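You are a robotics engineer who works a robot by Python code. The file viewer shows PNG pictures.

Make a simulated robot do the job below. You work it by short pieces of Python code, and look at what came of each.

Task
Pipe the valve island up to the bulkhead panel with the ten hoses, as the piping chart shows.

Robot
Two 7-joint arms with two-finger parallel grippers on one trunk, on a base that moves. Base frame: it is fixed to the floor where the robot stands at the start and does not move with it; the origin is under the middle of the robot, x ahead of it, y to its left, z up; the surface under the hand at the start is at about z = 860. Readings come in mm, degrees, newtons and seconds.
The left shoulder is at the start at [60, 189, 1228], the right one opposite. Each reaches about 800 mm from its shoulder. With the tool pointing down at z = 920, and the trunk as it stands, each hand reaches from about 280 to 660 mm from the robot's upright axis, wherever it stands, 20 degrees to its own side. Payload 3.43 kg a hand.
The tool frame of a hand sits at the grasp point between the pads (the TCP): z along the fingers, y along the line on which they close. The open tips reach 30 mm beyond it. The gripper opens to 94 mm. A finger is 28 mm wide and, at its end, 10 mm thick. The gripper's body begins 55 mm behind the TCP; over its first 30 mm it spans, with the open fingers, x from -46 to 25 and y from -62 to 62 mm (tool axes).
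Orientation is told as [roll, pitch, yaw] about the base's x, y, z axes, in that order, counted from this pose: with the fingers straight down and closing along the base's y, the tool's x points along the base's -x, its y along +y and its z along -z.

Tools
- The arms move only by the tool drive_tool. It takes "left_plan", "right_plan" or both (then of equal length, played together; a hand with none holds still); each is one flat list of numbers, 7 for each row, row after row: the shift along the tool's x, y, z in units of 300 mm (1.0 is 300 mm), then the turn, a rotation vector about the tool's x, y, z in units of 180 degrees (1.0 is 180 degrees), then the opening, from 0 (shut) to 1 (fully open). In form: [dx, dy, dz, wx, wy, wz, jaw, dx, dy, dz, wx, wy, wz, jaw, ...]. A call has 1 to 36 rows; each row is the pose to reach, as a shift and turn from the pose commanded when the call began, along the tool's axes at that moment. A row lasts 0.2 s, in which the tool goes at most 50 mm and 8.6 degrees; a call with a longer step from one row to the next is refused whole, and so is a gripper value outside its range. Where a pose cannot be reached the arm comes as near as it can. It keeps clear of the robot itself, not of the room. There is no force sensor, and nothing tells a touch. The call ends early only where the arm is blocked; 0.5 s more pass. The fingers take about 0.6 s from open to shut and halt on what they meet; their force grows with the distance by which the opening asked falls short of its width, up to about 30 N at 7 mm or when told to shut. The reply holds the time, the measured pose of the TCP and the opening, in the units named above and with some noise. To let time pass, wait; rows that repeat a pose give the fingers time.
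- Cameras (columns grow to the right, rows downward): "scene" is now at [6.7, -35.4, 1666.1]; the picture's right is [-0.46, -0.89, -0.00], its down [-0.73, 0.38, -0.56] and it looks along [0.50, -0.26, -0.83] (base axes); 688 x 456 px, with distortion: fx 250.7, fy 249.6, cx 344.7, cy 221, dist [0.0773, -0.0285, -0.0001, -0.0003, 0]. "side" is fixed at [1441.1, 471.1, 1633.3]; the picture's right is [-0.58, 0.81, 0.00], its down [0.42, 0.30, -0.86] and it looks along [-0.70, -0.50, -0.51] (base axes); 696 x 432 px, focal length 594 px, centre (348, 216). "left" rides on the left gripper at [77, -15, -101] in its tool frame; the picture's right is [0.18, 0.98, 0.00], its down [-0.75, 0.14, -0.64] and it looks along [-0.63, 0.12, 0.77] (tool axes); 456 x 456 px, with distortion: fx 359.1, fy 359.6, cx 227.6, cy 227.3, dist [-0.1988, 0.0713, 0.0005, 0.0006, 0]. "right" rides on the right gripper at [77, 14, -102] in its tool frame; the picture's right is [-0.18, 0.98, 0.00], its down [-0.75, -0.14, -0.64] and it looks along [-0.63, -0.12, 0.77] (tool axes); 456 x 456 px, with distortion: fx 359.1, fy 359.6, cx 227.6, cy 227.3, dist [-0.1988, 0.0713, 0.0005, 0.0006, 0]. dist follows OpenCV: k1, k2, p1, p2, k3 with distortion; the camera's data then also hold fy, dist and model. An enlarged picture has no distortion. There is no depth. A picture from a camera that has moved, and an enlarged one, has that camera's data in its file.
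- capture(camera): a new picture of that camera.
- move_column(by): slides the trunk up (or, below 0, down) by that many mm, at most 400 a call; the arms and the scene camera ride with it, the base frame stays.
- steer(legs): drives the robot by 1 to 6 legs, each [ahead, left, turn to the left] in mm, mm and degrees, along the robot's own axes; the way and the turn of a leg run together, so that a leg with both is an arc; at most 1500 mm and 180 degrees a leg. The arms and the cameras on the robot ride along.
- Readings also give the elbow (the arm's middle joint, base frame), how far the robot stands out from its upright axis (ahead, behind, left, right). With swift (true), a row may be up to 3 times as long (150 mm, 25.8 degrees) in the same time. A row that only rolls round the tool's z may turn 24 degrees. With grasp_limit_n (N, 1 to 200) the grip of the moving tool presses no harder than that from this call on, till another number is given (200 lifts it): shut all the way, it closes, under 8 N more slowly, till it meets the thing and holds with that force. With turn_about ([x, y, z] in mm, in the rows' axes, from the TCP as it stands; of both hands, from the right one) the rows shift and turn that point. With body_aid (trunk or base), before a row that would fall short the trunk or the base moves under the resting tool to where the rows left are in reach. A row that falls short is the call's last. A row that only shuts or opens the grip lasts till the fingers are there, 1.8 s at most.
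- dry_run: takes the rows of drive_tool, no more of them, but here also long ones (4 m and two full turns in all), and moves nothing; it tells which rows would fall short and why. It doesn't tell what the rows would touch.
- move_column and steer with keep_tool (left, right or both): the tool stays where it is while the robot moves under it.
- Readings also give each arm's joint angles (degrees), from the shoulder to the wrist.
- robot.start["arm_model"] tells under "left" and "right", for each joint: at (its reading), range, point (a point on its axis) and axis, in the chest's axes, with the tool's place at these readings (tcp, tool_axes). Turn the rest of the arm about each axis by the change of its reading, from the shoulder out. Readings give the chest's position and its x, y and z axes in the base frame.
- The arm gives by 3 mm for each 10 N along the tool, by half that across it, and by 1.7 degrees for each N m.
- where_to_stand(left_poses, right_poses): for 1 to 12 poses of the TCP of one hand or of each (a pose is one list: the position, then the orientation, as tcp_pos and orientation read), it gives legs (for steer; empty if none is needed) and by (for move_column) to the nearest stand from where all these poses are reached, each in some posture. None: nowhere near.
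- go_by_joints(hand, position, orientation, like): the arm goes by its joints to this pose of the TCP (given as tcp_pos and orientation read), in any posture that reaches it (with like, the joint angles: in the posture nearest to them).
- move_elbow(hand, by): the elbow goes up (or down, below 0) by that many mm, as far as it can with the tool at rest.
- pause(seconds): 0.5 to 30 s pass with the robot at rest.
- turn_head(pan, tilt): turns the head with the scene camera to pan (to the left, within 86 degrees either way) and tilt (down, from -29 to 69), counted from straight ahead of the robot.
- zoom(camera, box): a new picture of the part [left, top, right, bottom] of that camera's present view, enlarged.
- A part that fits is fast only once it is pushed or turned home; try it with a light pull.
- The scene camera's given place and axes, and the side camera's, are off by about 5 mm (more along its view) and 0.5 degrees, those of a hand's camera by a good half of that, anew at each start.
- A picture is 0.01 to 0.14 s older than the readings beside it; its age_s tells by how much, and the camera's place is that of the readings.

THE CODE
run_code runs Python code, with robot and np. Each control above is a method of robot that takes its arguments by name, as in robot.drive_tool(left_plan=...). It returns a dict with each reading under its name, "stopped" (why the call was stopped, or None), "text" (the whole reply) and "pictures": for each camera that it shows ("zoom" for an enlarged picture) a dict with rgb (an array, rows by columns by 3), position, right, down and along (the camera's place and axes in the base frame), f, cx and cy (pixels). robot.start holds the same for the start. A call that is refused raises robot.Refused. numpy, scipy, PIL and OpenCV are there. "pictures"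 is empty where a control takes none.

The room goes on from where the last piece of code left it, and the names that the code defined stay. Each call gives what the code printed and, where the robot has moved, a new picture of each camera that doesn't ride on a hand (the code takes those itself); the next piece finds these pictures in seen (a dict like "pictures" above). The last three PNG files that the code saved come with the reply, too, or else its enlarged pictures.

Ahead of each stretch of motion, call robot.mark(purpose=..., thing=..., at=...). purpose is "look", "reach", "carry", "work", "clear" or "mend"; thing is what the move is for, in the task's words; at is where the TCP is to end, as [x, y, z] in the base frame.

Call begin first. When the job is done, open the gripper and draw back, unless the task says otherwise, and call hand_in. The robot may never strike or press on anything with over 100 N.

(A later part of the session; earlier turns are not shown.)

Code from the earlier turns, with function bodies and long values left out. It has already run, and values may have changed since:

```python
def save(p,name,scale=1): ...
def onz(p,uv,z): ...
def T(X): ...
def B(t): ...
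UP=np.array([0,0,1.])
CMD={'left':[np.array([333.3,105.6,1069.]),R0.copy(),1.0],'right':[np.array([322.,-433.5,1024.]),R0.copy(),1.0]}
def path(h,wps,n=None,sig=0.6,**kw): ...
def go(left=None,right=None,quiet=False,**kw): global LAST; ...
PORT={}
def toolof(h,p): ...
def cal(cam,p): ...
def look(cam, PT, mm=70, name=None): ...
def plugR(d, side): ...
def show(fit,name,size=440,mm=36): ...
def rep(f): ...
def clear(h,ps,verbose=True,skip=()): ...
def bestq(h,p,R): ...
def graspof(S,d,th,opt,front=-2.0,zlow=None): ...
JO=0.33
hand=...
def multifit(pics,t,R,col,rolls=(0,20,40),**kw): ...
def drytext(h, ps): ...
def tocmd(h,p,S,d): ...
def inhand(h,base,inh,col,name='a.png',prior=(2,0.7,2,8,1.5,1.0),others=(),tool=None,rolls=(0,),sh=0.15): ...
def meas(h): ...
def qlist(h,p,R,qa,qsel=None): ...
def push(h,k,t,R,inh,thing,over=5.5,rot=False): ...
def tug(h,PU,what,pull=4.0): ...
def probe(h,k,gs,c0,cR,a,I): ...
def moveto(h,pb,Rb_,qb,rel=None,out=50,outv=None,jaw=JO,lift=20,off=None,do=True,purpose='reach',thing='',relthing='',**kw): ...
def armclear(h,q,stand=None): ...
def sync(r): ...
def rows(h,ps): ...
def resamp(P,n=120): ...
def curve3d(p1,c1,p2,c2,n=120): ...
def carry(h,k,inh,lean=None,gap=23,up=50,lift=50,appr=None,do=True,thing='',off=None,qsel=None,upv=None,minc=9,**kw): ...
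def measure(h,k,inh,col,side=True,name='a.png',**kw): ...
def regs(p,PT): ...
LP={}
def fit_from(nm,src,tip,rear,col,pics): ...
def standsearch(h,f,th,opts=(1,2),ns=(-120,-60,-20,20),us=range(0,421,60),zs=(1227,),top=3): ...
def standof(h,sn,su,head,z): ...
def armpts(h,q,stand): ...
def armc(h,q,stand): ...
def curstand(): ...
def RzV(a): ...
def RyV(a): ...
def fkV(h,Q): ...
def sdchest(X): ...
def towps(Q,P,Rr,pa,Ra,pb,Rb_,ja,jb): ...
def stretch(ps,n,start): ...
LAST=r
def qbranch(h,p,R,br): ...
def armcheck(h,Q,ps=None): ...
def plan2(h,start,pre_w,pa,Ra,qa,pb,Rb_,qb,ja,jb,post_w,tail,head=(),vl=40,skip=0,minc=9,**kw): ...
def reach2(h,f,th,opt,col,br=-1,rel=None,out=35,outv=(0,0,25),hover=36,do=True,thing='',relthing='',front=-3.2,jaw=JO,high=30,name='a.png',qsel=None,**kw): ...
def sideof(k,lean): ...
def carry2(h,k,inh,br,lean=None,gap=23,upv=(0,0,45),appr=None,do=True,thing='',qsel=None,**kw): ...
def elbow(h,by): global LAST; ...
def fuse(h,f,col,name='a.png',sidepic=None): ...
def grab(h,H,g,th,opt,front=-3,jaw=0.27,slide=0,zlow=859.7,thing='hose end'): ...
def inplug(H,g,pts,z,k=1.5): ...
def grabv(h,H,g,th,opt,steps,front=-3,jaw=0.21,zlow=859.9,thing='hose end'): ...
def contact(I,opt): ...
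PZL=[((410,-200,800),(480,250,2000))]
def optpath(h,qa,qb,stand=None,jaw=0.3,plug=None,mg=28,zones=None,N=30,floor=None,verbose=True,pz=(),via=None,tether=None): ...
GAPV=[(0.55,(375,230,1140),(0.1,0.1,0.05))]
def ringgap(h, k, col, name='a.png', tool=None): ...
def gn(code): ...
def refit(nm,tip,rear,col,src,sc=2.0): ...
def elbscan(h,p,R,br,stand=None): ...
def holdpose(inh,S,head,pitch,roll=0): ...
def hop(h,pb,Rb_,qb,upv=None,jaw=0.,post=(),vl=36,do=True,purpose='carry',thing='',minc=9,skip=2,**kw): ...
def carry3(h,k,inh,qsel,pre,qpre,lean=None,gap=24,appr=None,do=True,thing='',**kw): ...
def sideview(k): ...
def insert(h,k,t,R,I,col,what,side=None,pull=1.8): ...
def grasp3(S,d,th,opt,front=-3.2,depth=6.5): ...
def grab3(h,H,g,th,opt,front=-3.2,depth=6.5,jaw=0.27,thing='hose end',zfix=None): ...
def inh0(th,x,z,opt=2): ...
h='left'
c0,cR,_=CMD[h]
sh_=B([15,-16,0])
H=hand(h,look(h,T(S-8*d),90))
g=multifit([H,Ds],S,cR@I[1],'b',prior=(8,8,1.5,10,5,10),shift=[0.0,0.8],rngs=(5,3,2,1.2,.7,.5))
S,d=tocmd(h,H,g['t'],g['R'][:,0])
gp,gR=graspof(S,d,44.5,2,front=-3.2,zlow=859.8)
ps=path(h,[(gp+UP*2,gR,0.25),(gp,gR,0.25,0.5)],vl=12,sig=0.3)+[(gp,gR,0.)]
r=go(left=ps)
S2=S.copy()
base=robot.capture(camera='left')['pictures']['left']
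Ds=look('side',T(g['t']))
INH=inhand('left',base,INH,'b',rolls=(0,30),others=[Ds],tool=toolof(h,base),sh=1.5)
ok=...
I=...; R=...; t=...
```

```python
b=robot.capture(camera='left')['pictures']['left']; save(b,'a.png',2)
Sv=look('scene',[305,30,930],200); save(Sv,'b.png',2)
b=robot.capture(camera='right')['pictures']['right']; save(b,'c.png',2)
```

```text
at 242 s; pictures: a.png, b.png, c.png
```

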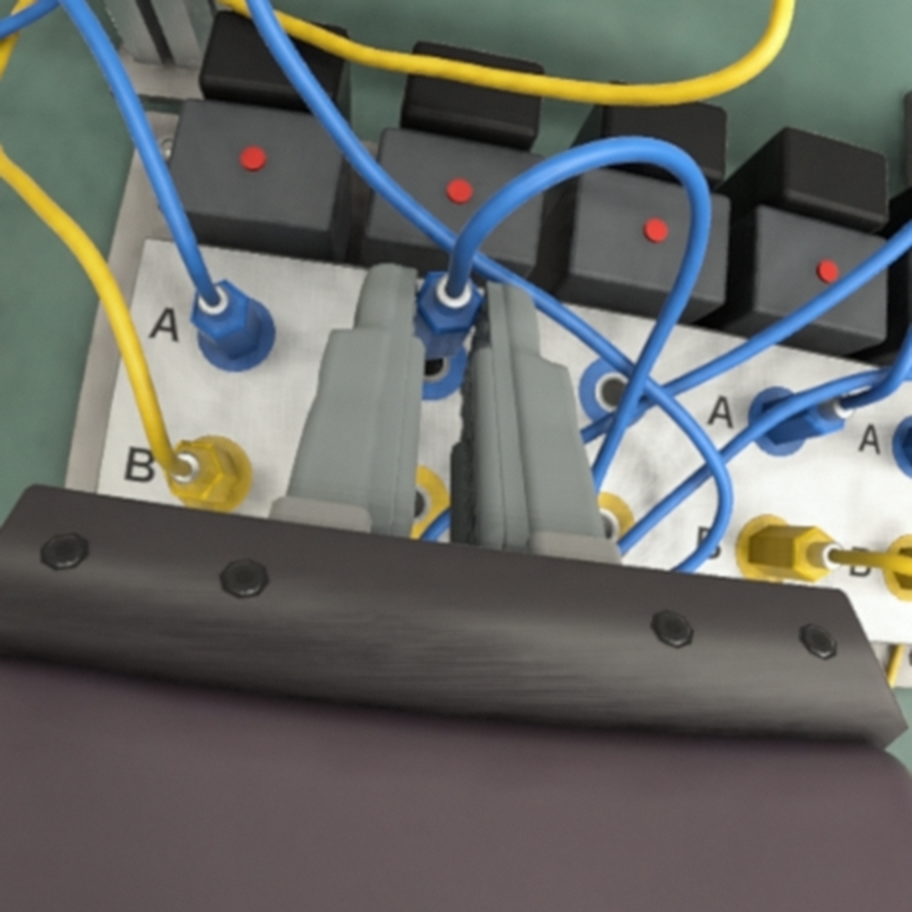

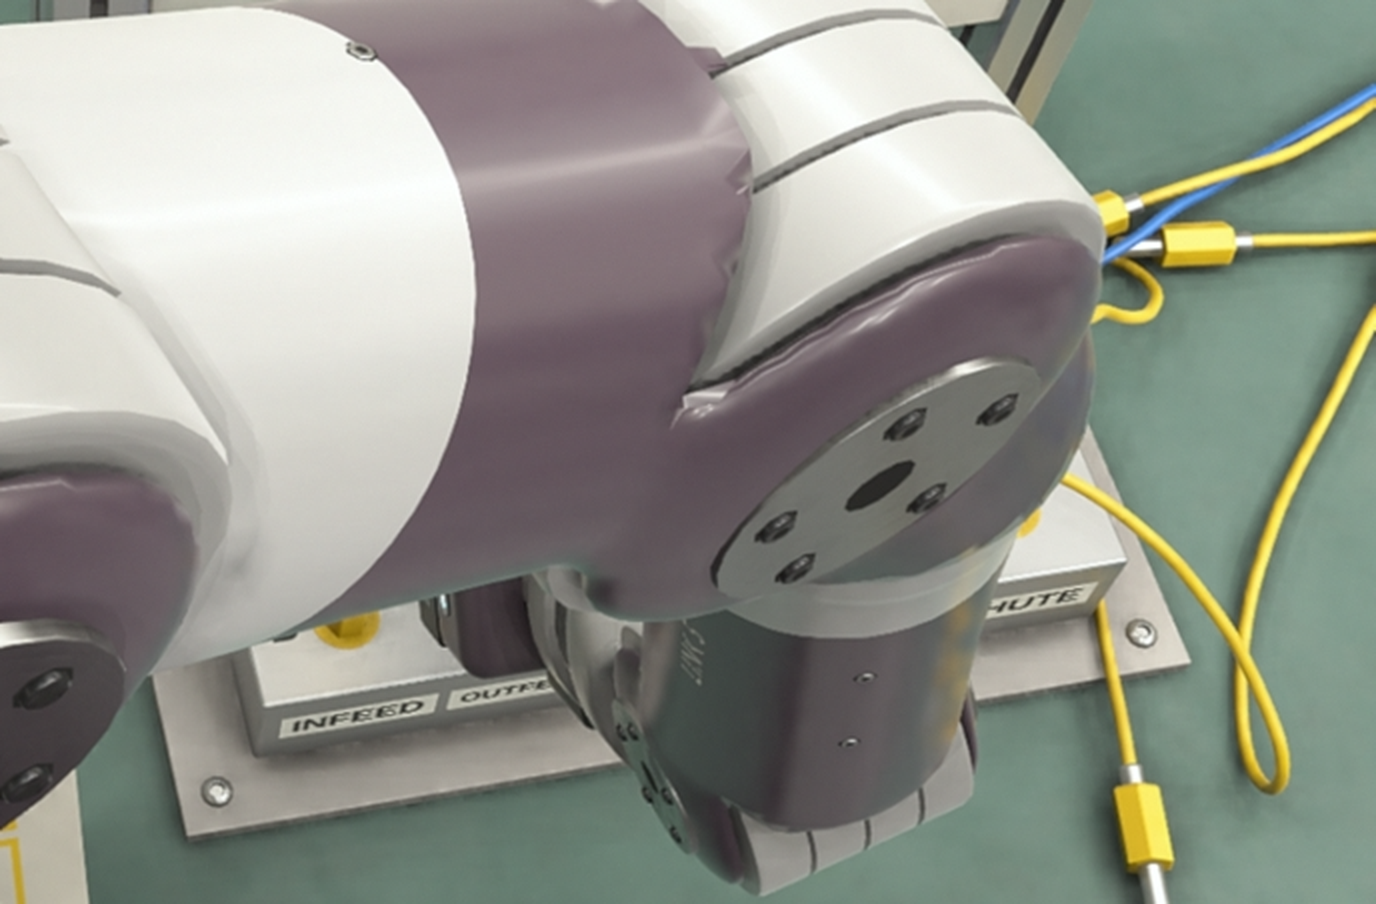

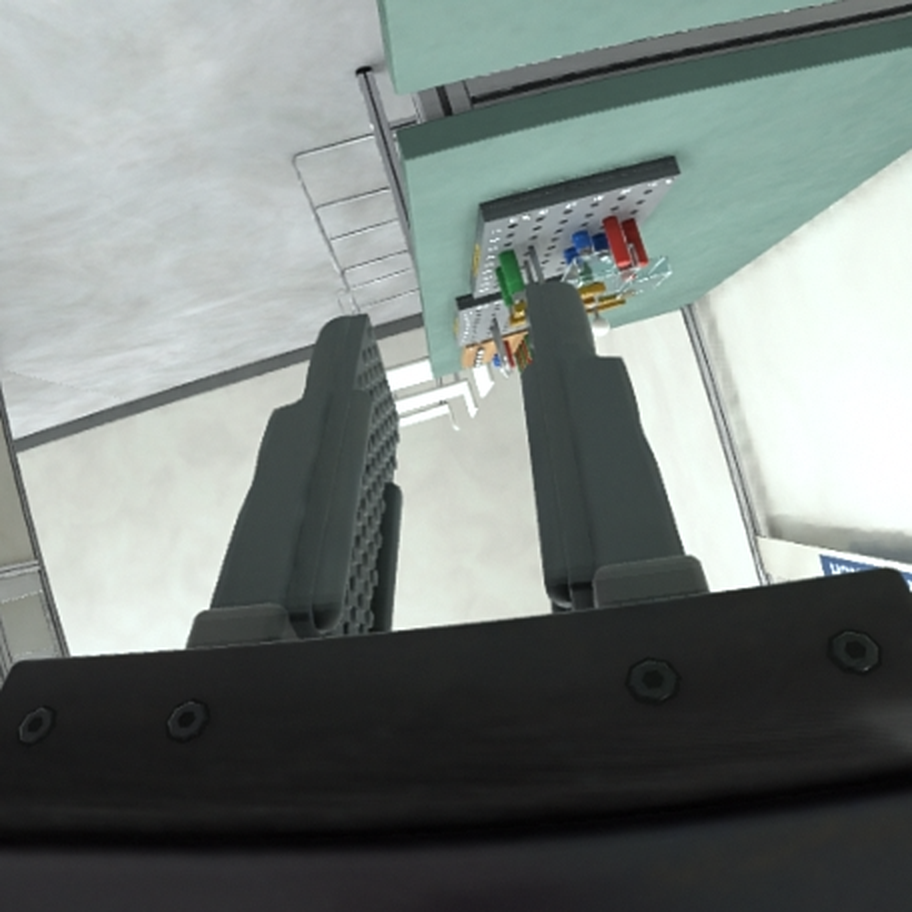

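```python
PU=insert('left','A1',t,R,I,'b','OUTFEED A hose into valve port OUTFEED A')
print({k:v for k,v in PU.items() if k in('gap','gap0','mv','fail')})
b=robot.capture(camera='left')['pictures']['left']; save(b,'b.png',2)
Dp=look('side',[440,380,866],200); save(Dp,'c.png',2)
```

```text
ports [('A1', 0.3), ('B1', 0.3), ('A2', 0.7)] corr T [-0.79 -0.02  0.34] [ 0.    0.01 -0.04] res [-0.1, -0.4, -0.0, -0.0, 0.0, 0.1]
registered side 2 [0.12 0.04] [0.04 0.  ]
in hand [-6.26 -0.13 40.88] theta 44.9 yaw 0.4 tip [-16.18  -0.04  50.76] sd [0.25 0.17 0.2  1.92 0.4  0.43] [56, 105] rms 0.68 [[0.1, 0.1]]
tip - port (T) [-1.37  0.16  3.72] gap of shoulder 17.82 tilt [-0.11 -0.15  0.  ]
halfway lag -0.3
home lag 6.8 w 13.1
ports [('B1', 0.4), ('A2', 0.7), ('B2', 0.6)] corr T [-0.09 -0.91 -0.22] [-0.   -0.01 -0.04] res [-0.1, -0.0, 0.1, 0.1, -0.2, -0.1]
registered side 1 [0.03 0.02] [0. 0.]
in hand [-6.73  0.03 41.25] theta 44.5 yaw 0.2 tip [-16.73   0.06  51.06] sd [0.26 0.16 0.18 1.76 0.38 0.41] [63, 99] rms 0.80 [[-0.0, -0.0]]
tip - port (T) [  0.    -0.19 -14.81] gap of shoulder -0.71 tilt [ 0.63 -0.19  0.  ]
GAP -0.71 (with the earlier in-hand pose -0.15)
pull: moved out -0.01 lag 0.6
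{'gap': np.float64(-0.711485637768078), 'gap0': np.float64(-0.14725492342370217), 'mv': np.float64(-0.010253744402007214)}
at 246 s; pictures: scene, side, a.png, b.png, c.png
```

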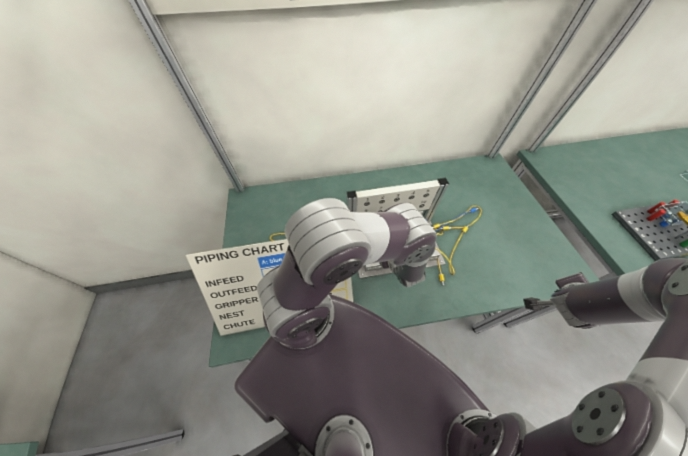

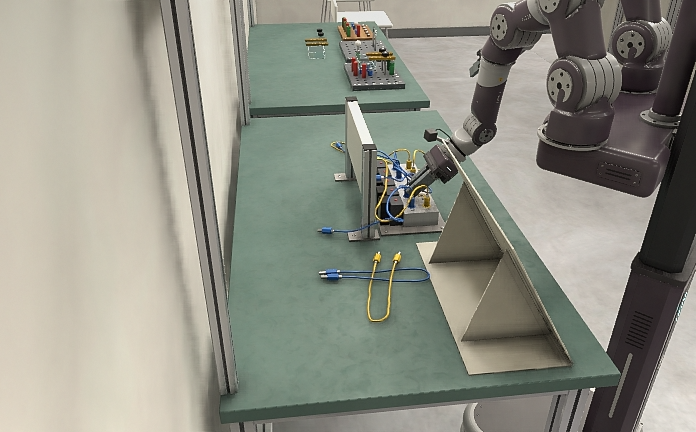

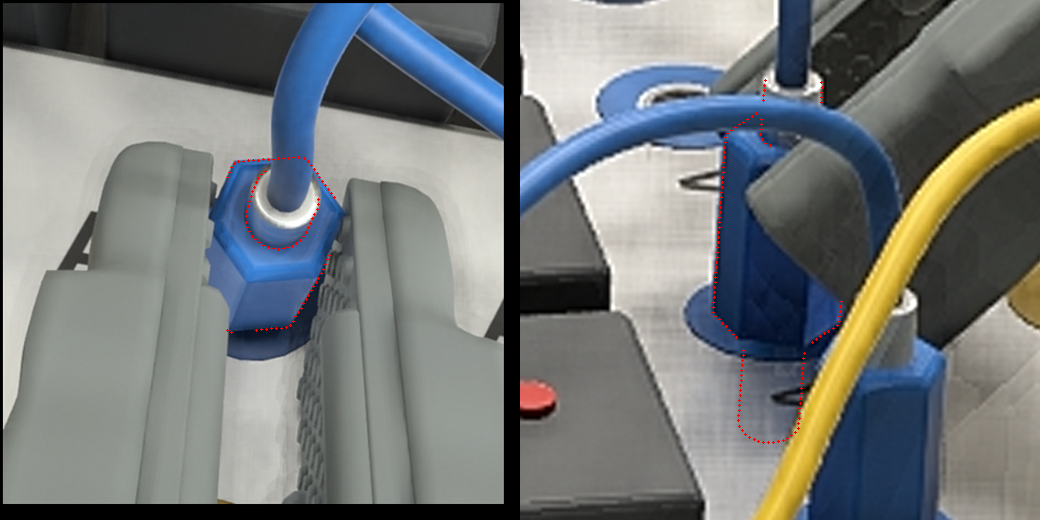

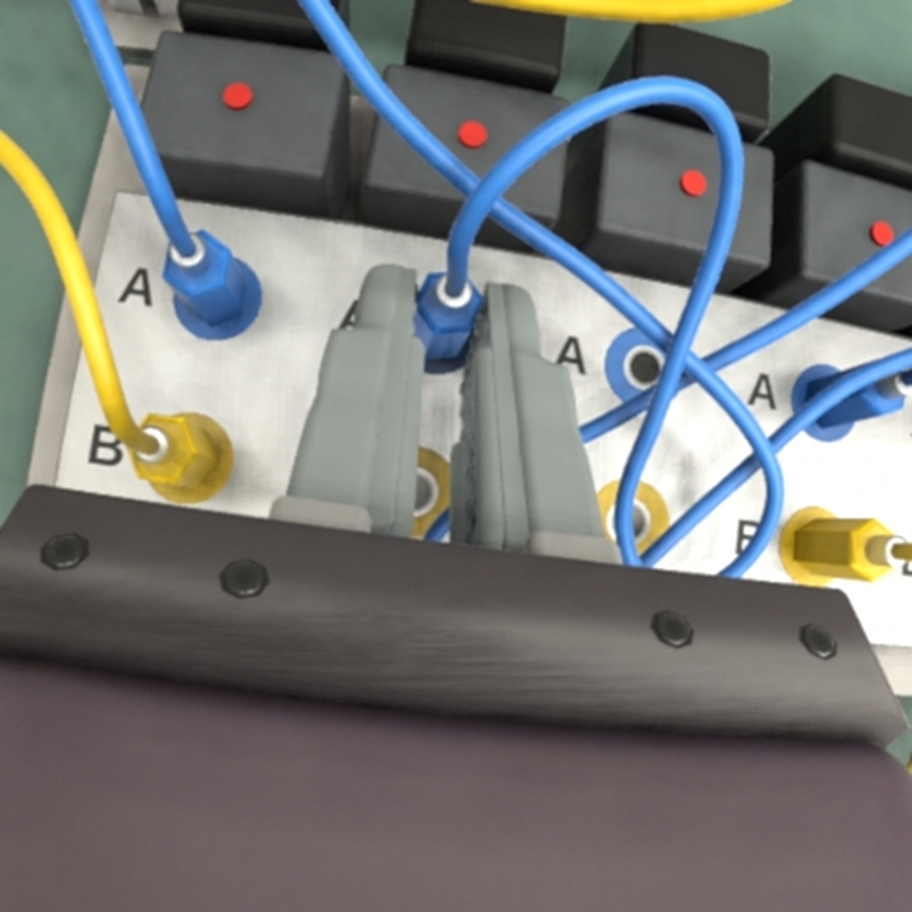

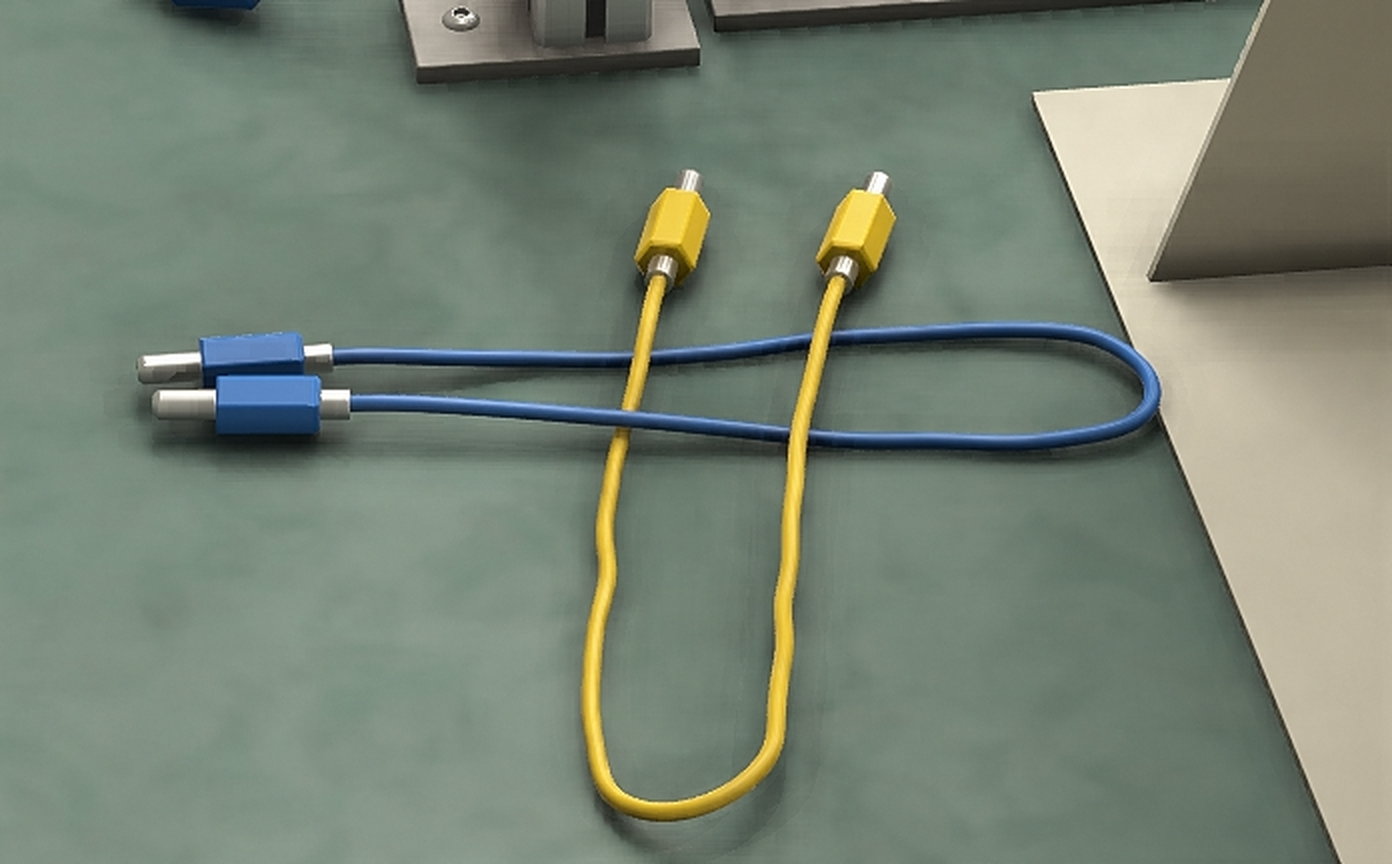

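```python
refit('Ye1',(692,174),(662,280),'y',Dp); refit('Ye2',(879,176),(840,282),'y',Dp)
for nm in ('Ye2','Ye1'):
    gp,gR=graspof(LP[nm]['t'],LP[nm]['R'][:,0],45,2,front=-3.2); print(nm,bestq('left',gp,gR)); elbscan('left',gp,gR,-1); clear('left',[(gp+UP*z,gR,JO) for z in (3,40,80)])
print(LAST['left_joint angles'])
reach2('left',LP['Ye2'],45,2,'y',br=-1,rel=PU['rel'],out=35,outv=(0,0,40),via=[(0.55,(375,240,1150),(0.1,0.1,0.05))],do=False)
```

```text
Ye1 shoulder T [429.46 287.78 866.21] head -109.0 pitch -1.5 roll 6.2 sd [1.   0.17 0.68 3.77 0.54 0.45] sh [[0.0, -0.0]] [131] rms 0.74
Ye2 shoulder T [384.   293.81 866.04] head -113.2 pitch -1.0 roll 6.4 sd [0.99 0.14 0.68 4.02 0.53 0.4 ] sh [[0.0, 0.0]] [133] rms 0.66
Ye2 [(2, [58, 76, 10, 83, 47, 51, -170]), (29, [58, 70, 23, 74, -134, -53, 12])]
{15: (60, 20), 30: (47, 29), 45: (34, 27), 60: (19, 24), 75: (-2, 9), 90: (-6, 4)}
clearance<25: {('table', 'tip'): (3.5, 0), ('table', 'body'): (24.5, 0)}
Ye1 [(0, [57, 85, -3, 82, 48, 55, -163]), (30, [57, 72, 26, 62, -134, -57, 20])]
{0: (67, 6), 15: (59, 25), 30: (49, 29), 45: (35, 27), 60: (18, 19), 75: (1, 3)}
clearance<25: {('table', 'tip'): (3.5, 0), ('table', 'body'): (24.5, 0)}
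[-28.5, 26.8, 81.9, 61.2, 84.2, -43.3, 165.7]
  cost 923 {'zone0': (17, 0), 'zone1': (5, 0)} limits 12.0
 qa [-33.  11.  81.  75.  93. -44. 160.] qb [  58.   58.   24.   84. -135.  -54.   14.] 41 {('chart', 'cam'): (21.1, 26)} 
  every row is in reach
[[293.0, 89.0, 949.0], [291.0, 91.0, 1025.0], [325.0, 98.0, 1073.0], [346.0, 111.0, 1109.0], [360.0, 130.0, 1137.0], [371.0, 153.0, 1156.0], [379.0, 181.0, 1169.0], [384.0, 208.0, 1173.0], [387.0, 232.0, 1167.0], [392.0, 251.0, 1148.0], [400.0, 269.0, 1112.0], [406.0, 290.0, 1060.0], [404.0, 313.0, 995.0], [397.0, 325.0, 931.0]]
at 246 s; pictures: scene, side, 969_zoom.png, 971_zoom.png
```

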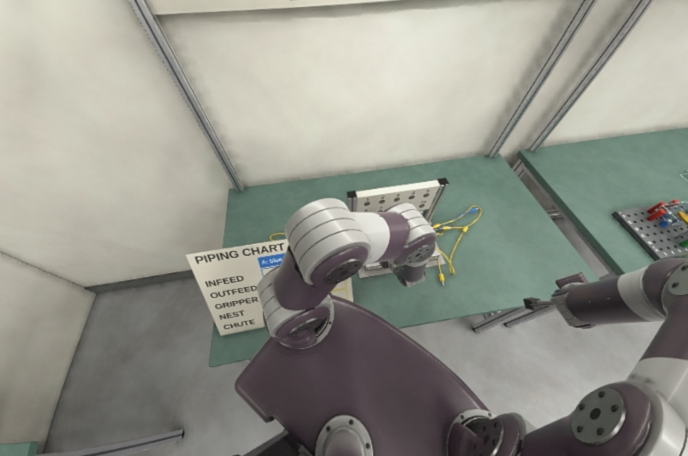

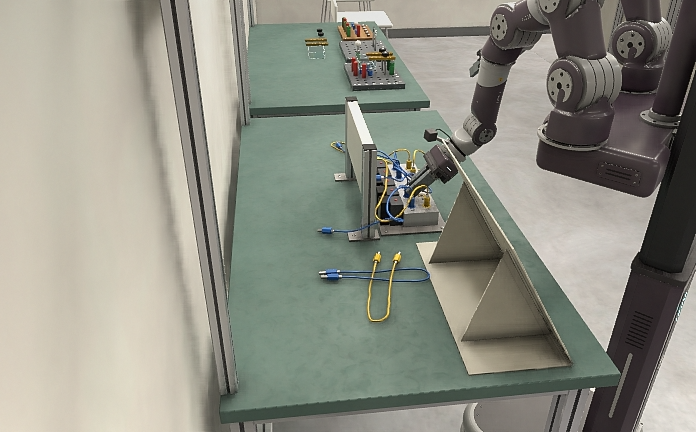

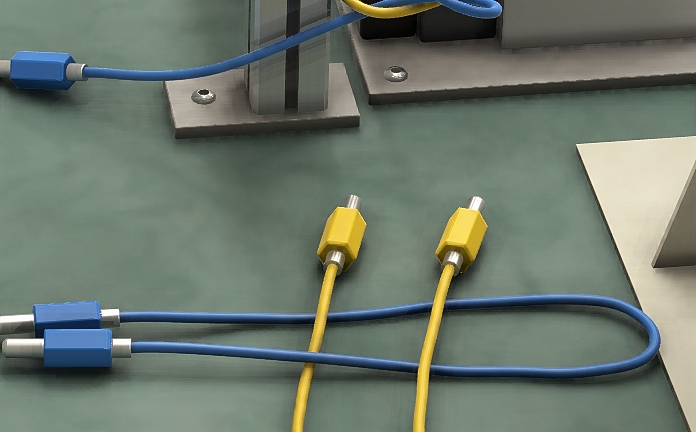

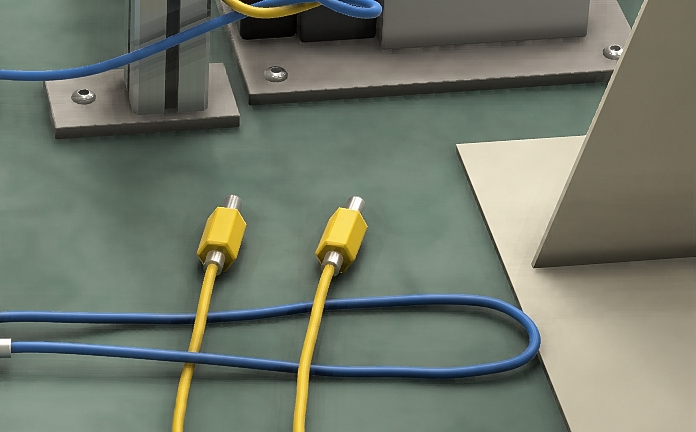

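```python
H,g=reach2('left',LP['Ye2'],45,2,'y',br=-1,rel=PU['rel'],out=35,outv=(0,0,40),via=[(0.55,(375,240,1150),(0.1,0.1,0.05))],thing='yellow hose end for OUTFEED B',relthing='OUTFEED A hose at its valve port')
H,g=fuse('left',g,'y','b.png',sidepic=LP['Ye2']['pics'][0])
Sv=look('scene',[305,50,930],200); save(Sv,'c.png',2)
```

```text
cost 923 {'zone0': (17, 0), 'zone1': (5, 0)} limits 12.0
 qa [-33.  11.  81.  75.  93. -44. 160.] qb [  58.   58.   24.   84. -135.  -54.   14.] 41 {('chart', 'cam'): (21.1, 26)} 
  every row is in reach
[[293.0, 89.0, 949.0], [291.0, 91.0, 1025.0], [325.0, 98.0, 1073.0], [346.0, 111.0, 1109.0], [360.0, 130.0, 1137.0], [371.0, 153.0, 1156.0], [379.0, 181.0, 1169.0], [384.0, 208.0, 1173.0], [387.0, 232.0, 1167.0], [392.0, 251.0, 1148.0], [400.0, 269.0, 1112.0], [406.0, 290.0, 1060.0], [404.0, 313.0, 995.0], [397.0, 325.0, 931.0]]
left T [ 382.67  197.48 1171.8 ] err(T) [-0.43 -1.54 -1.04] rot [ 0.01 -0.    0.06] w 29.2 q [41.3, -10.3, 59.2, 107.8, -82.9, -48.1, 126.3] t 252.0
left T [398.24 326.3  925.8 ] err(T) [ 0.84  1.21 -1.6 ] rot [-0.09  0.04  0.28] w 30.1 q [57.9, 51.7, 55.3, 52.2, -138.0, -59.1, 19.4] t 256.5
arm clearance 43
shoulder T [382.57 292.67 867.01] head -113.4 pitch -0.9 roll 4.1 sd [0.92 0.14 0.38 1.85 0.38 0.24] sh [[0.0, -0.0]] [142] rms 0.72
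shoulder T [382.95 293.68 867.46] head -113.4 pitch -1.1 roll 4.6 sd [0.86 0.12 0.37 1.76 0.32 0.2 ] sh [[0.0, -0.0], [1.0, -1.3]] [142, 136] rms 0.73
at 256 s; pictures: scene, side, a.png, b.png, c.png
```

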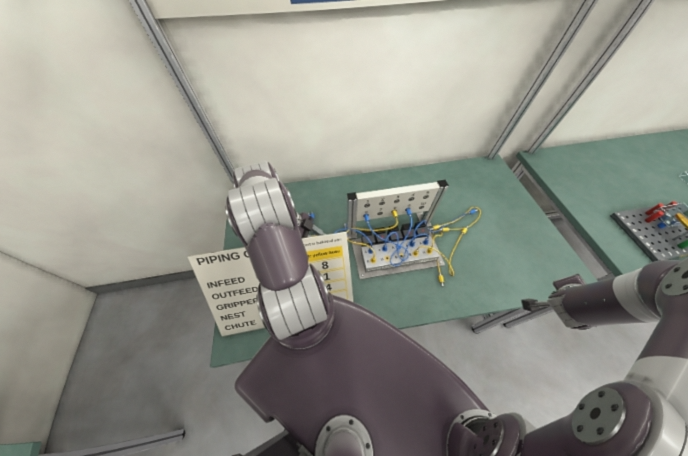

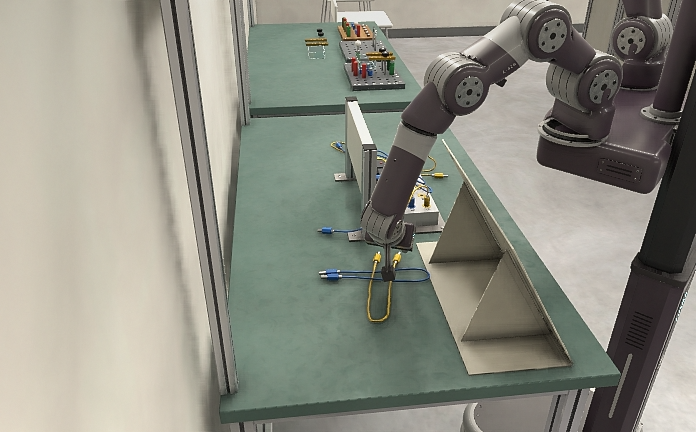

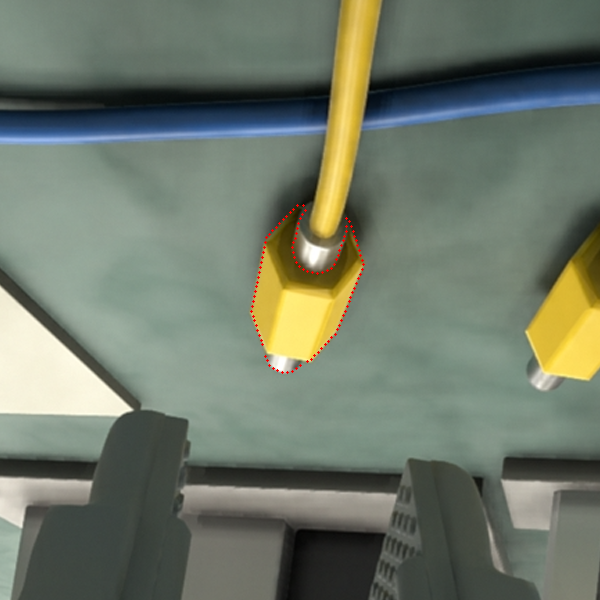

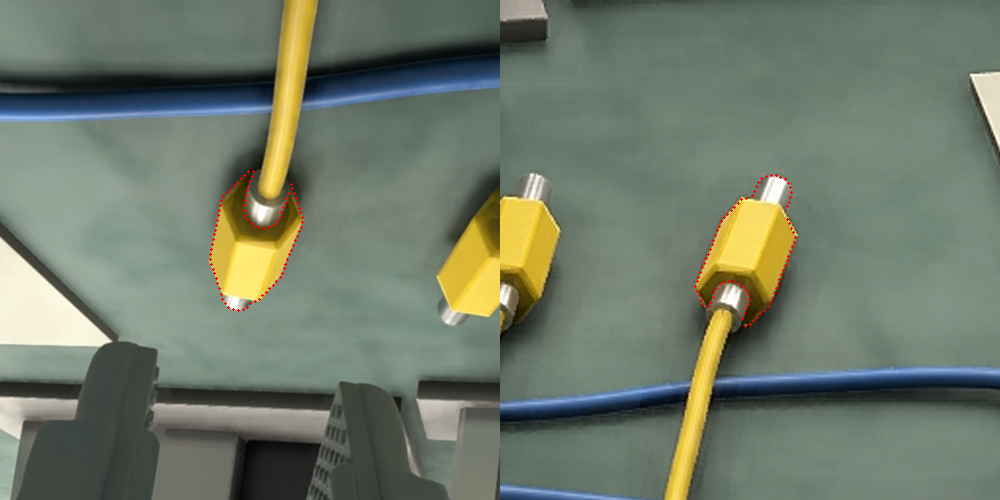

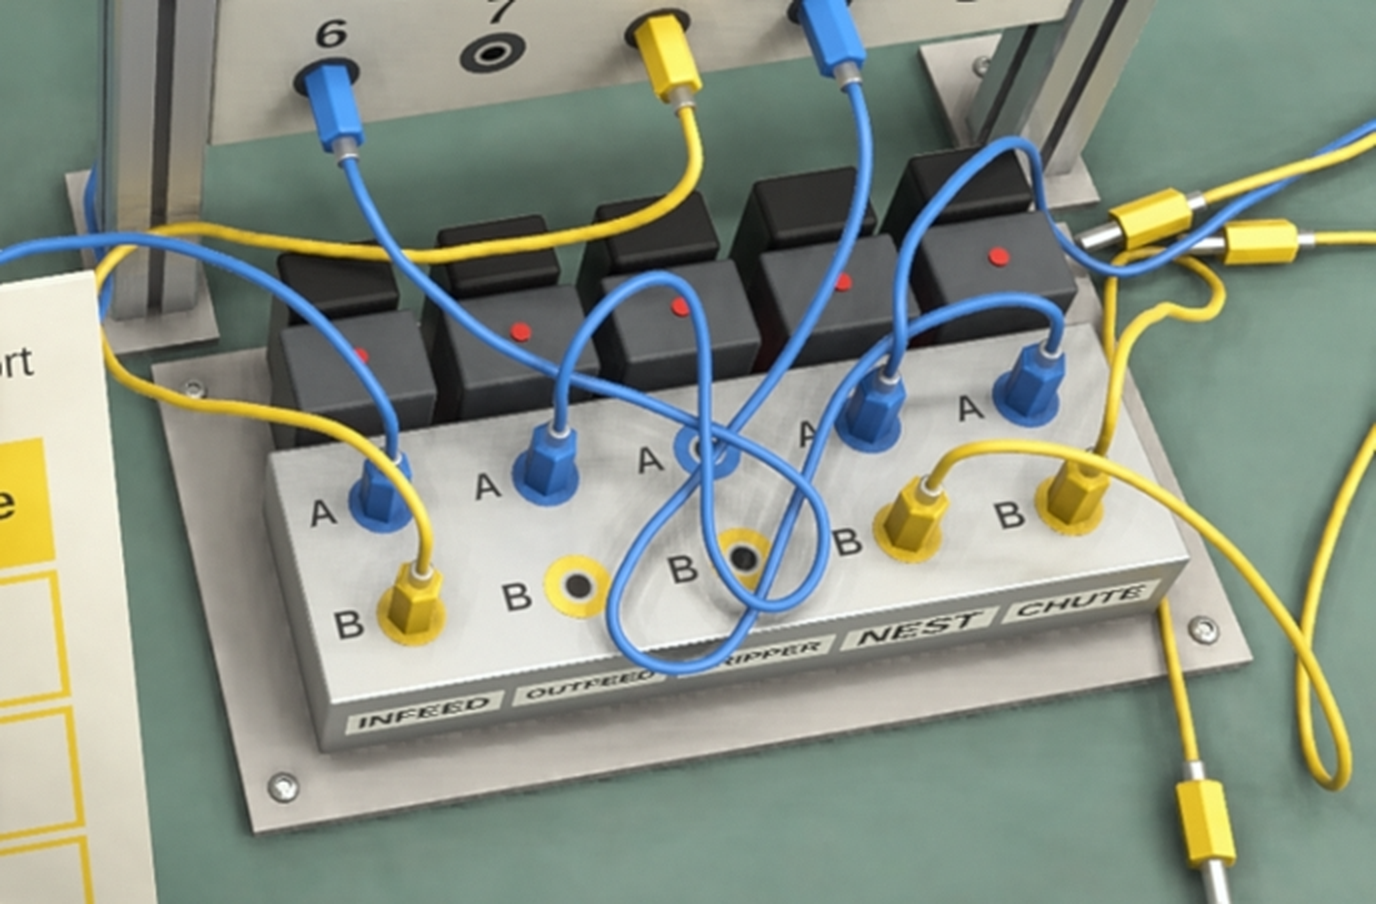

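```python
t_=g['t'].copy(); t_[2]=866.0
g=multifit([H],t_,g['R'],'y',prior=(8,8,0.4,10,2,10),rngs=(3,2,1.2,.7,.5)); rep(g)
INH=grab('left',H,g,45,2,front=-3.3,jaw=0.26,thing='yellow hose end for OUTFEED B')
base=robot.capture(camera='left')['pictures']['left']
INH=inhand('left',base,INH,'y',rolls=(0,30)); contact(INH,2); print(armc('left',LAST['left_joint angles'],curstand()))
for S_ in ((470,380,1370),(520,380,1370)):
  for head in (-110,-80,-50,-20,0):
    for pitch in (0,-20):
        p_,R_=holdpose(INH,S_,head,pitch); print(S_,head,pitch,bestq(h,p_,R_))
```

```text
shoulder T [382.02 291.1  866.29] head -113.5 pitch -0.8 roll 1.8 sd [0.71 0.08 0.3  1.79 0.37 0.26] sh [[0.0, -0.0]] [144] rms 0.69
5 every row is in reach
left T [396.01 321.69 892.2 ] err(T) [ 1.44 -0.2   1.6 ] rot [ 0.03 -0.17  0.03] w 13.6 q [57.3, 58.6, 55.2, 45.9, -138.0, -58.7, 19.0] t 258.2
in hand [-6.21 -0.27 41.58] theta 44.8 yaw -0.7 tip [-16.15  -0.45  51.44] sd [1.05 0.14 0.27 1.56 0.33 0.28] [78] rms 0.68 []
axis above low corner 5.8, low corner at -22.3, contact to -16.4, front corner -2.8
30
(470, 380, 1370) -110 0 [(-60, [66, 33, 10, 48, 36, 116, -122]), (0, [66, 33, 10, 48, -144, -116, 58])]
(470, 380, 1370) -110 -20 [(-48, [59, 30, -5, 64, 21, 104, -121]), (5, [59, 17, 29, 38, -158, -109, 62])]
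(470, 380, 1370) -80 0 [(-36, [72, 15, 11, 78, 42, 91, -110]), (22, [72, 9, 24, 69, -137, -93, 71])]
(470, 380, 1370) -80 -20 [(-32, [62, 16, 1, 79, 25, 87, -98]), (9, [62, -5, 67, 13, -154, -106, 91])]
(470, 380, 1370) -50 0 [(-11, [72, -3, 13, 100, 48, 67, -95]), (15, [72, -3, 13, 100, -132, -67, 85])]
(470, 380, 1370) -50 -20 [(-15, [61, 8, -3, 95, 24, 71, -71]), (7, [61, -2, 17, 83, -156, -73, 110])]
(470, 380, 1370) -20 0 [(7, [62, -11, 1, 121, 43, 38, -63]), (7, [62, -11, 1, 121, -137, -38, 117])]
(470, 380, 1370) -20 -20 [(-3, [54, -7, 12, 95, 14, 59, -33]), (-2, [54, -7, 12, 95, -166, -59, 147])]
(470, 380, 1370) 0 0 [(1, [47, -10, -8, 130, 4, 23, -4]), (-11, [47, -10, -8, 130, -176, -23, 176])]
(470, 380, 1370) 0 -20 [(0, [47, -10, 14, 96, 1, 55, -1]), (-15, [47, -10, 14, 96, -179, -55, 179])]
(520, 380, 1370) -110 0 [(-99, [64, 75, -12, -3, 54, 138, -92]), (-99, [64, 75, -12, -3, -126, -138, 88])]
(520, 380, 1370) -110 -20 [(-59, [58, 44, -3, 37, 23, 114, -115]), (0, [58, 44, -3, 37, -157, -114, 65])]
(520, 380, 1370) -80 0 [(-37, [69, 32, -5, 74, 43, 92, -106]), (21, [69, 23, 14, 61, -137, -94, 76])]
(520, 380, 1370) -80 -20 [(-37, [60, 25, 4, 61, 25, 92, -94]), (9, [60, 13, 48, 15, -154, -105, 92])]
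(520, 380, 1370) -50 0 [(-10, [68, 7, 10, 91, 48, 66, -90]), (19, [68, 7, 10, 91, -132, -66, 90])]
(520, 380, 1370) -50 -20 [(-18, [59, 12, 8, 77, 23, 74, -67]), (7, [59, 12, 8, 77, -157, -74, 113])]
(520, 380, 1370) -20 0 [(9, [59, -1, 0, 113, 42, 36, -60]), (9, [59, -1, 0, 113, -138, -36, 120])]
(520, 380, 1370) -20 -20 [(-5, [53, 1, 14, 83, 13, 60, -31]), (-3, [53, 1, 14, 83, -167, -60, 149])]
(520, 380, 1370) 0 0 [(11, [47, -6, 3, 115, 3, 23, -3]), (-12, [47, -6, 3, 115, -177, -23, 177])]
(520, 380, 1370) 0 -20 [(0, [46, 7, -2, 95, 1, 55, -1]), (-15, [46, 7, -2, 95, -179, -55, 179])]
at 258 s; pictures: scene, side, a.png
```

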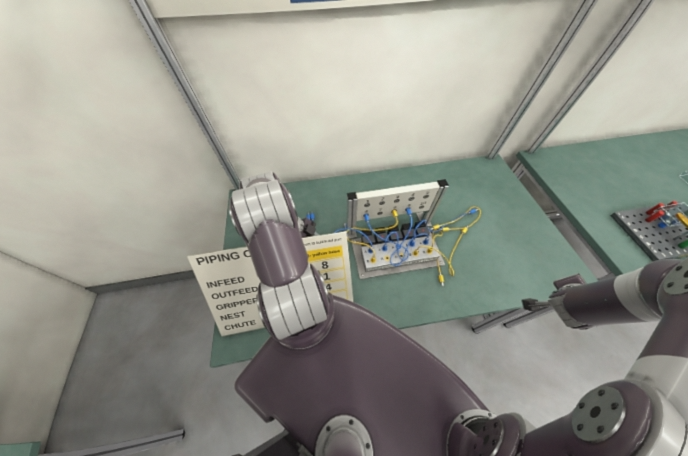

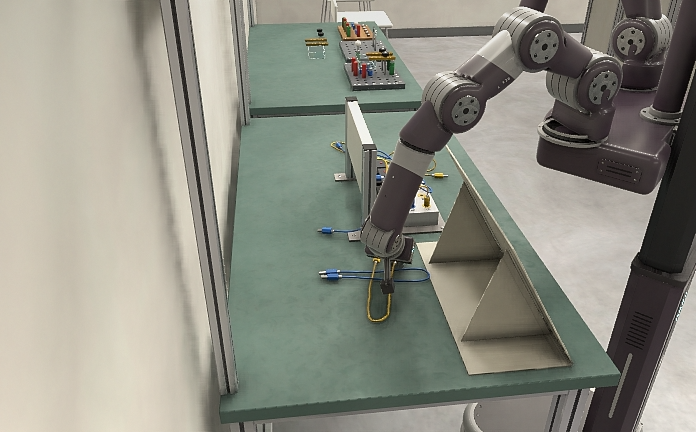

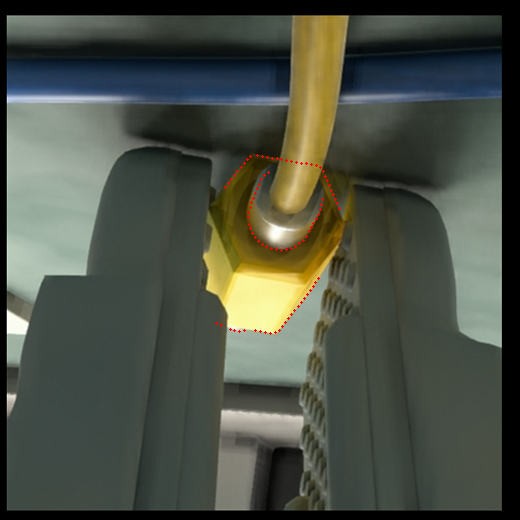

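```python
pH,RH=holdpose(INH,(490,385,1355),-78,0)
ok=hop('left',pH,RH,[72,12,20,70,-137,-92,72],upv=(8,8,50),plug=INH,thing='OUTFEED B hose, lifted out of the pile')
Dp=look('side',[480,430,950],420); save(Dp,'a.png',2)
```

```text
cost 122 {} limits 24.0
 qa [  58.   48.   59.   49. -140.  -62.   22.] qb [  71.   14.   21.   70. -137.  -90.   71.] 17 {} 
  every row is in reach
[[396.0, 323.0, 899.0], [417.0, 341.0, 989.0], [441.0, 363.0, 1087.0], [462.0, 384.0, 1191.0], [475.0, 403.0, 1291.0], [483.0, 417.0, 1377.0]]
left T [ 482.4   417.78 1379.9 ] err(T) [-0.74 -0.21 -0.25] rot [-0.01 -0.18  0.09] w 13.6 q [71.3, 9.7, 29.0, 63.2, -136.8, -91.3, 72.5] t 262.6
at 263 s; pictures: scene, side, a.png
```

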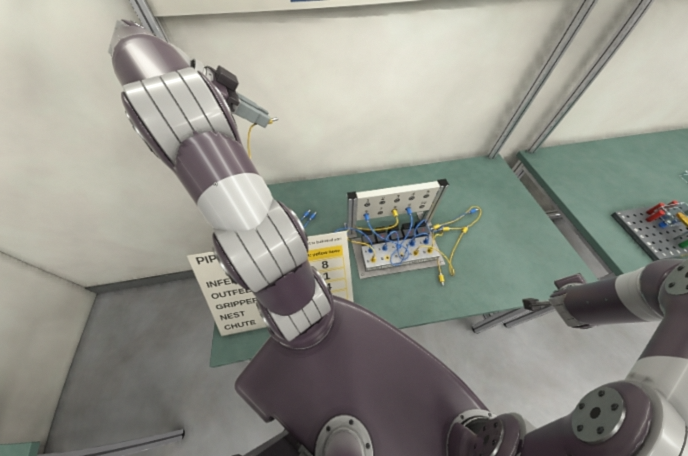

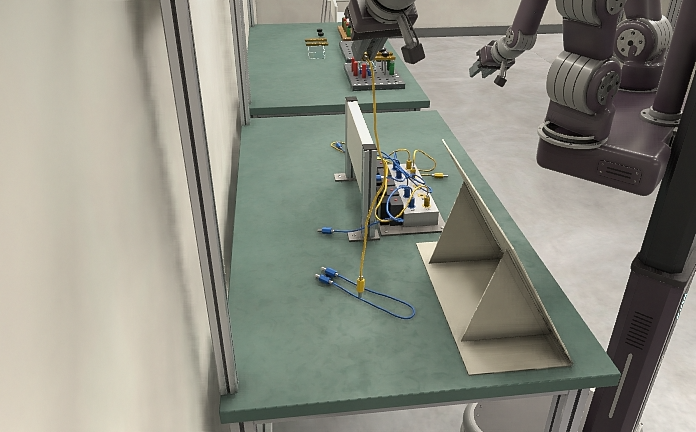

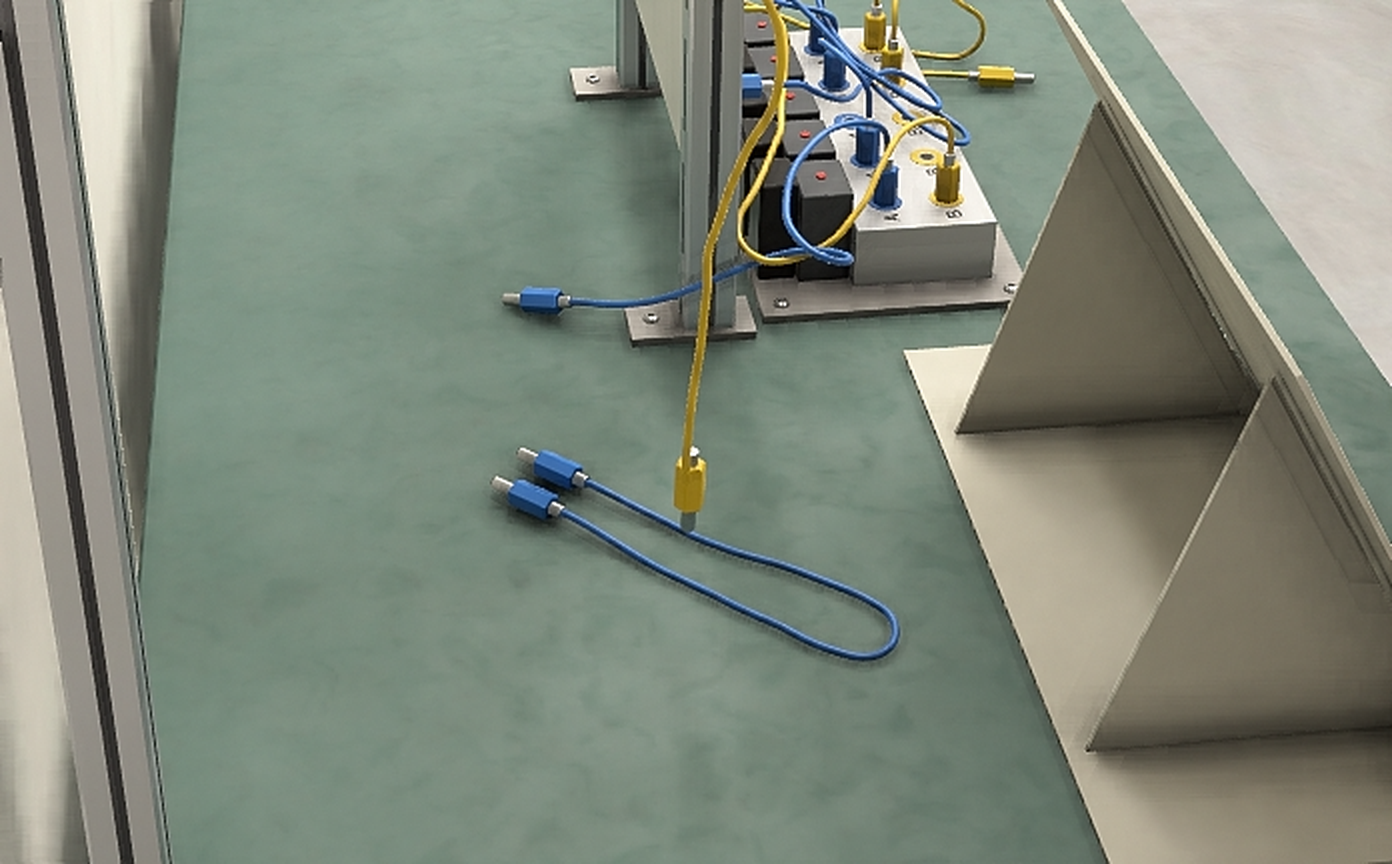

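```python
print([T(onz(Dp,np.array(u_)/2,864)).round().tolist() for u_ in ((585,482),(690,533),(790,567),(880,605),(870,657),(560,512))])
pre=[holdpose(INH,(475,335,1318),-80,-3)+(0.,0.7),holdpose(INH,(455,295,1265),-84,-12)+(0.,0.8)]
for via in ([(0.35,(385,225,1170),(0.1,0.1,0.05))],None):
    r_=carry3('left','B1',INH,[-35,15,80,72,-92,44,-20],pre,[62,5,40,70,-137,-75,72],lean=180,appr=[(-10,6,60)],pz=PZL,via=via,do=False)
```

```text
[[527.0, 347.0, 864.0], [478.0, 397.0, 864.0], [432.0, 430.0, 864.0], [393.0, 465.0, 864.0], [406.0, 503.0, 864.0], [543.0, 371.0, 864.0]]
to [(10, [-36, 24, 77, 71, -91, 45, -10]), (7, [-36, 18, 86, 63, 93, -45, 164])]
  cost 300 {'zone1': (11, 30)} limits 10.0
 qa [  54.   -4.   44.   75. -145.  -72.   75.] qb [-38.   9.  75.  83. -85.  45. -16.] 28 {} 
  every row is in reach
[[482.0, 413.0, 1377.0], [467.0, 361.0, 1338.0], [445.0, 307.0, 1279.0], [405.0, 251.0, 1209.0], [379.0, 198.0, 1153.0], [357.0, 153.0, 1117.0], [321.0, 122.0, 1086.0], [271.0, 100.0, 1042.0], [255.0, 93.0, 991.0], [259.0, 90.0, 963.0]]
to [(10, [-36, 24, 77, 71, -91, 45, -10]), (7, [-36, 18, 86, 63, 93, -45, 164])]
  cost 299 {'zone1': (11, 30)} limits 10.0
 qa [  54.   -4.   44.   75. -145.  -72.   75.] qb [-38.   9.  75.  83. -85.  45. -16.] 27 {} 
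  every row is in reach
[[482.0, 413.0, 1377.0], [467.0, 360.0, 1336.0], [444.0, 305.0, 1274.0], [404.0, 250.0, 1206.0], [367.0, 188.0, 1156.0], [332.0, 141.0, 1117.0], [295.0, 113.0, 1077.0], [255.0, 97.0, 1026.0], [257.0, 92.0, 976.0]]
at 269 s; pictures: scene, side
```

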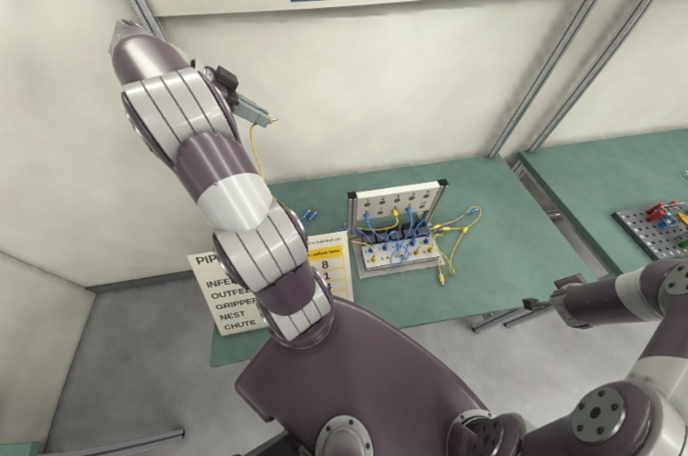

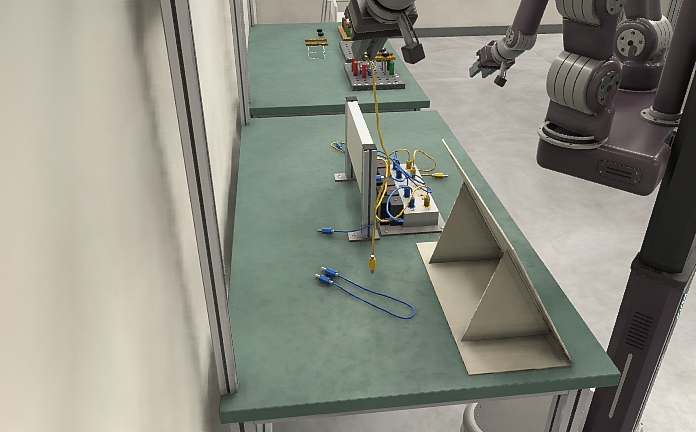

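```python
def ytip(p):
    im=p['rgb'].astype(float); m=((im[...,0]+im[...,1])/2-im[...,2]>60); m[:243]=False; m[:,:300]=False; m[:,420:]=False; m[330:]=False
    ys,xs=np.nonzero(m)
    if not len(ys): return None
    k=ys>ys.max()-12; return (round(xs[k].mean(),1),round(ys[k].mean(),1))
out=[]
for i in range(16):
    r=robot.capture(camera='side'); p=r['pictures']['side']; uv=ytip(p)
    out.append((r.get('clock'),uv,None if uv is None else T(onz(cal('side',p),np.array(uv),932)).round().tolist()))
for o in out: print(o)
```

```text
(None, (np.float64(373.1), np.float64(260.4)), [459.0, 396.0, 932.0])
(None, (np.float64(370.0), np.float64(271.5)), [471.0, 433.0, 932.0])
(None, (np.float64(367.4), np.float64(279.1)), [480.0, 457.0, 932.0])
(None, (np.float64(364.8), np.float64(284.0)), [487.0, 472.0, 932.0])
(None, (np.float64(364.0), np.float64(282.1)), [488.0, 466.0, 932.0])
(None, (np.float64(366.0), np.float64(276.5)), [481.0, 448.0, 932.0])
(None, (np.float64(368.4), np.float64(269.2)), [473.0, 425.0, 932.0])
(None, (np.float64(370.9), np.float64(262.7)), [465.0, 403.0, 932.0])
(None, (np.float64(372.2), np.float64(260.4)), [461.0, 396.0, 932.0])
(None, (np.float64(372.9), np.float64(261.7)), [460.0, 400.0, 932.0])
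(None, (np.float64(371.9), np.float64(267.6)), [465.0, 420.0, 932.0])
(None, (np.float64(369.2), np.float64(275.2)), [475.0, 445.0, 932.0])
(None, (np.float64(366.8), np.float64(280.9)), [482.0, 463.0, 932.0])
(None, (np.float64(364.3), np.float64(282.0)), [487.0, 466.0, 932.0])
(None, (np.float64(364.9), np.float64(279.1)), [485.0, 456.0, 932.0])
(None, (np.float64(366.8), np.float64(272.3)), [478.0, 435.0, 932.0])
at 274 s; pictures: none, as the robot has not moved
```

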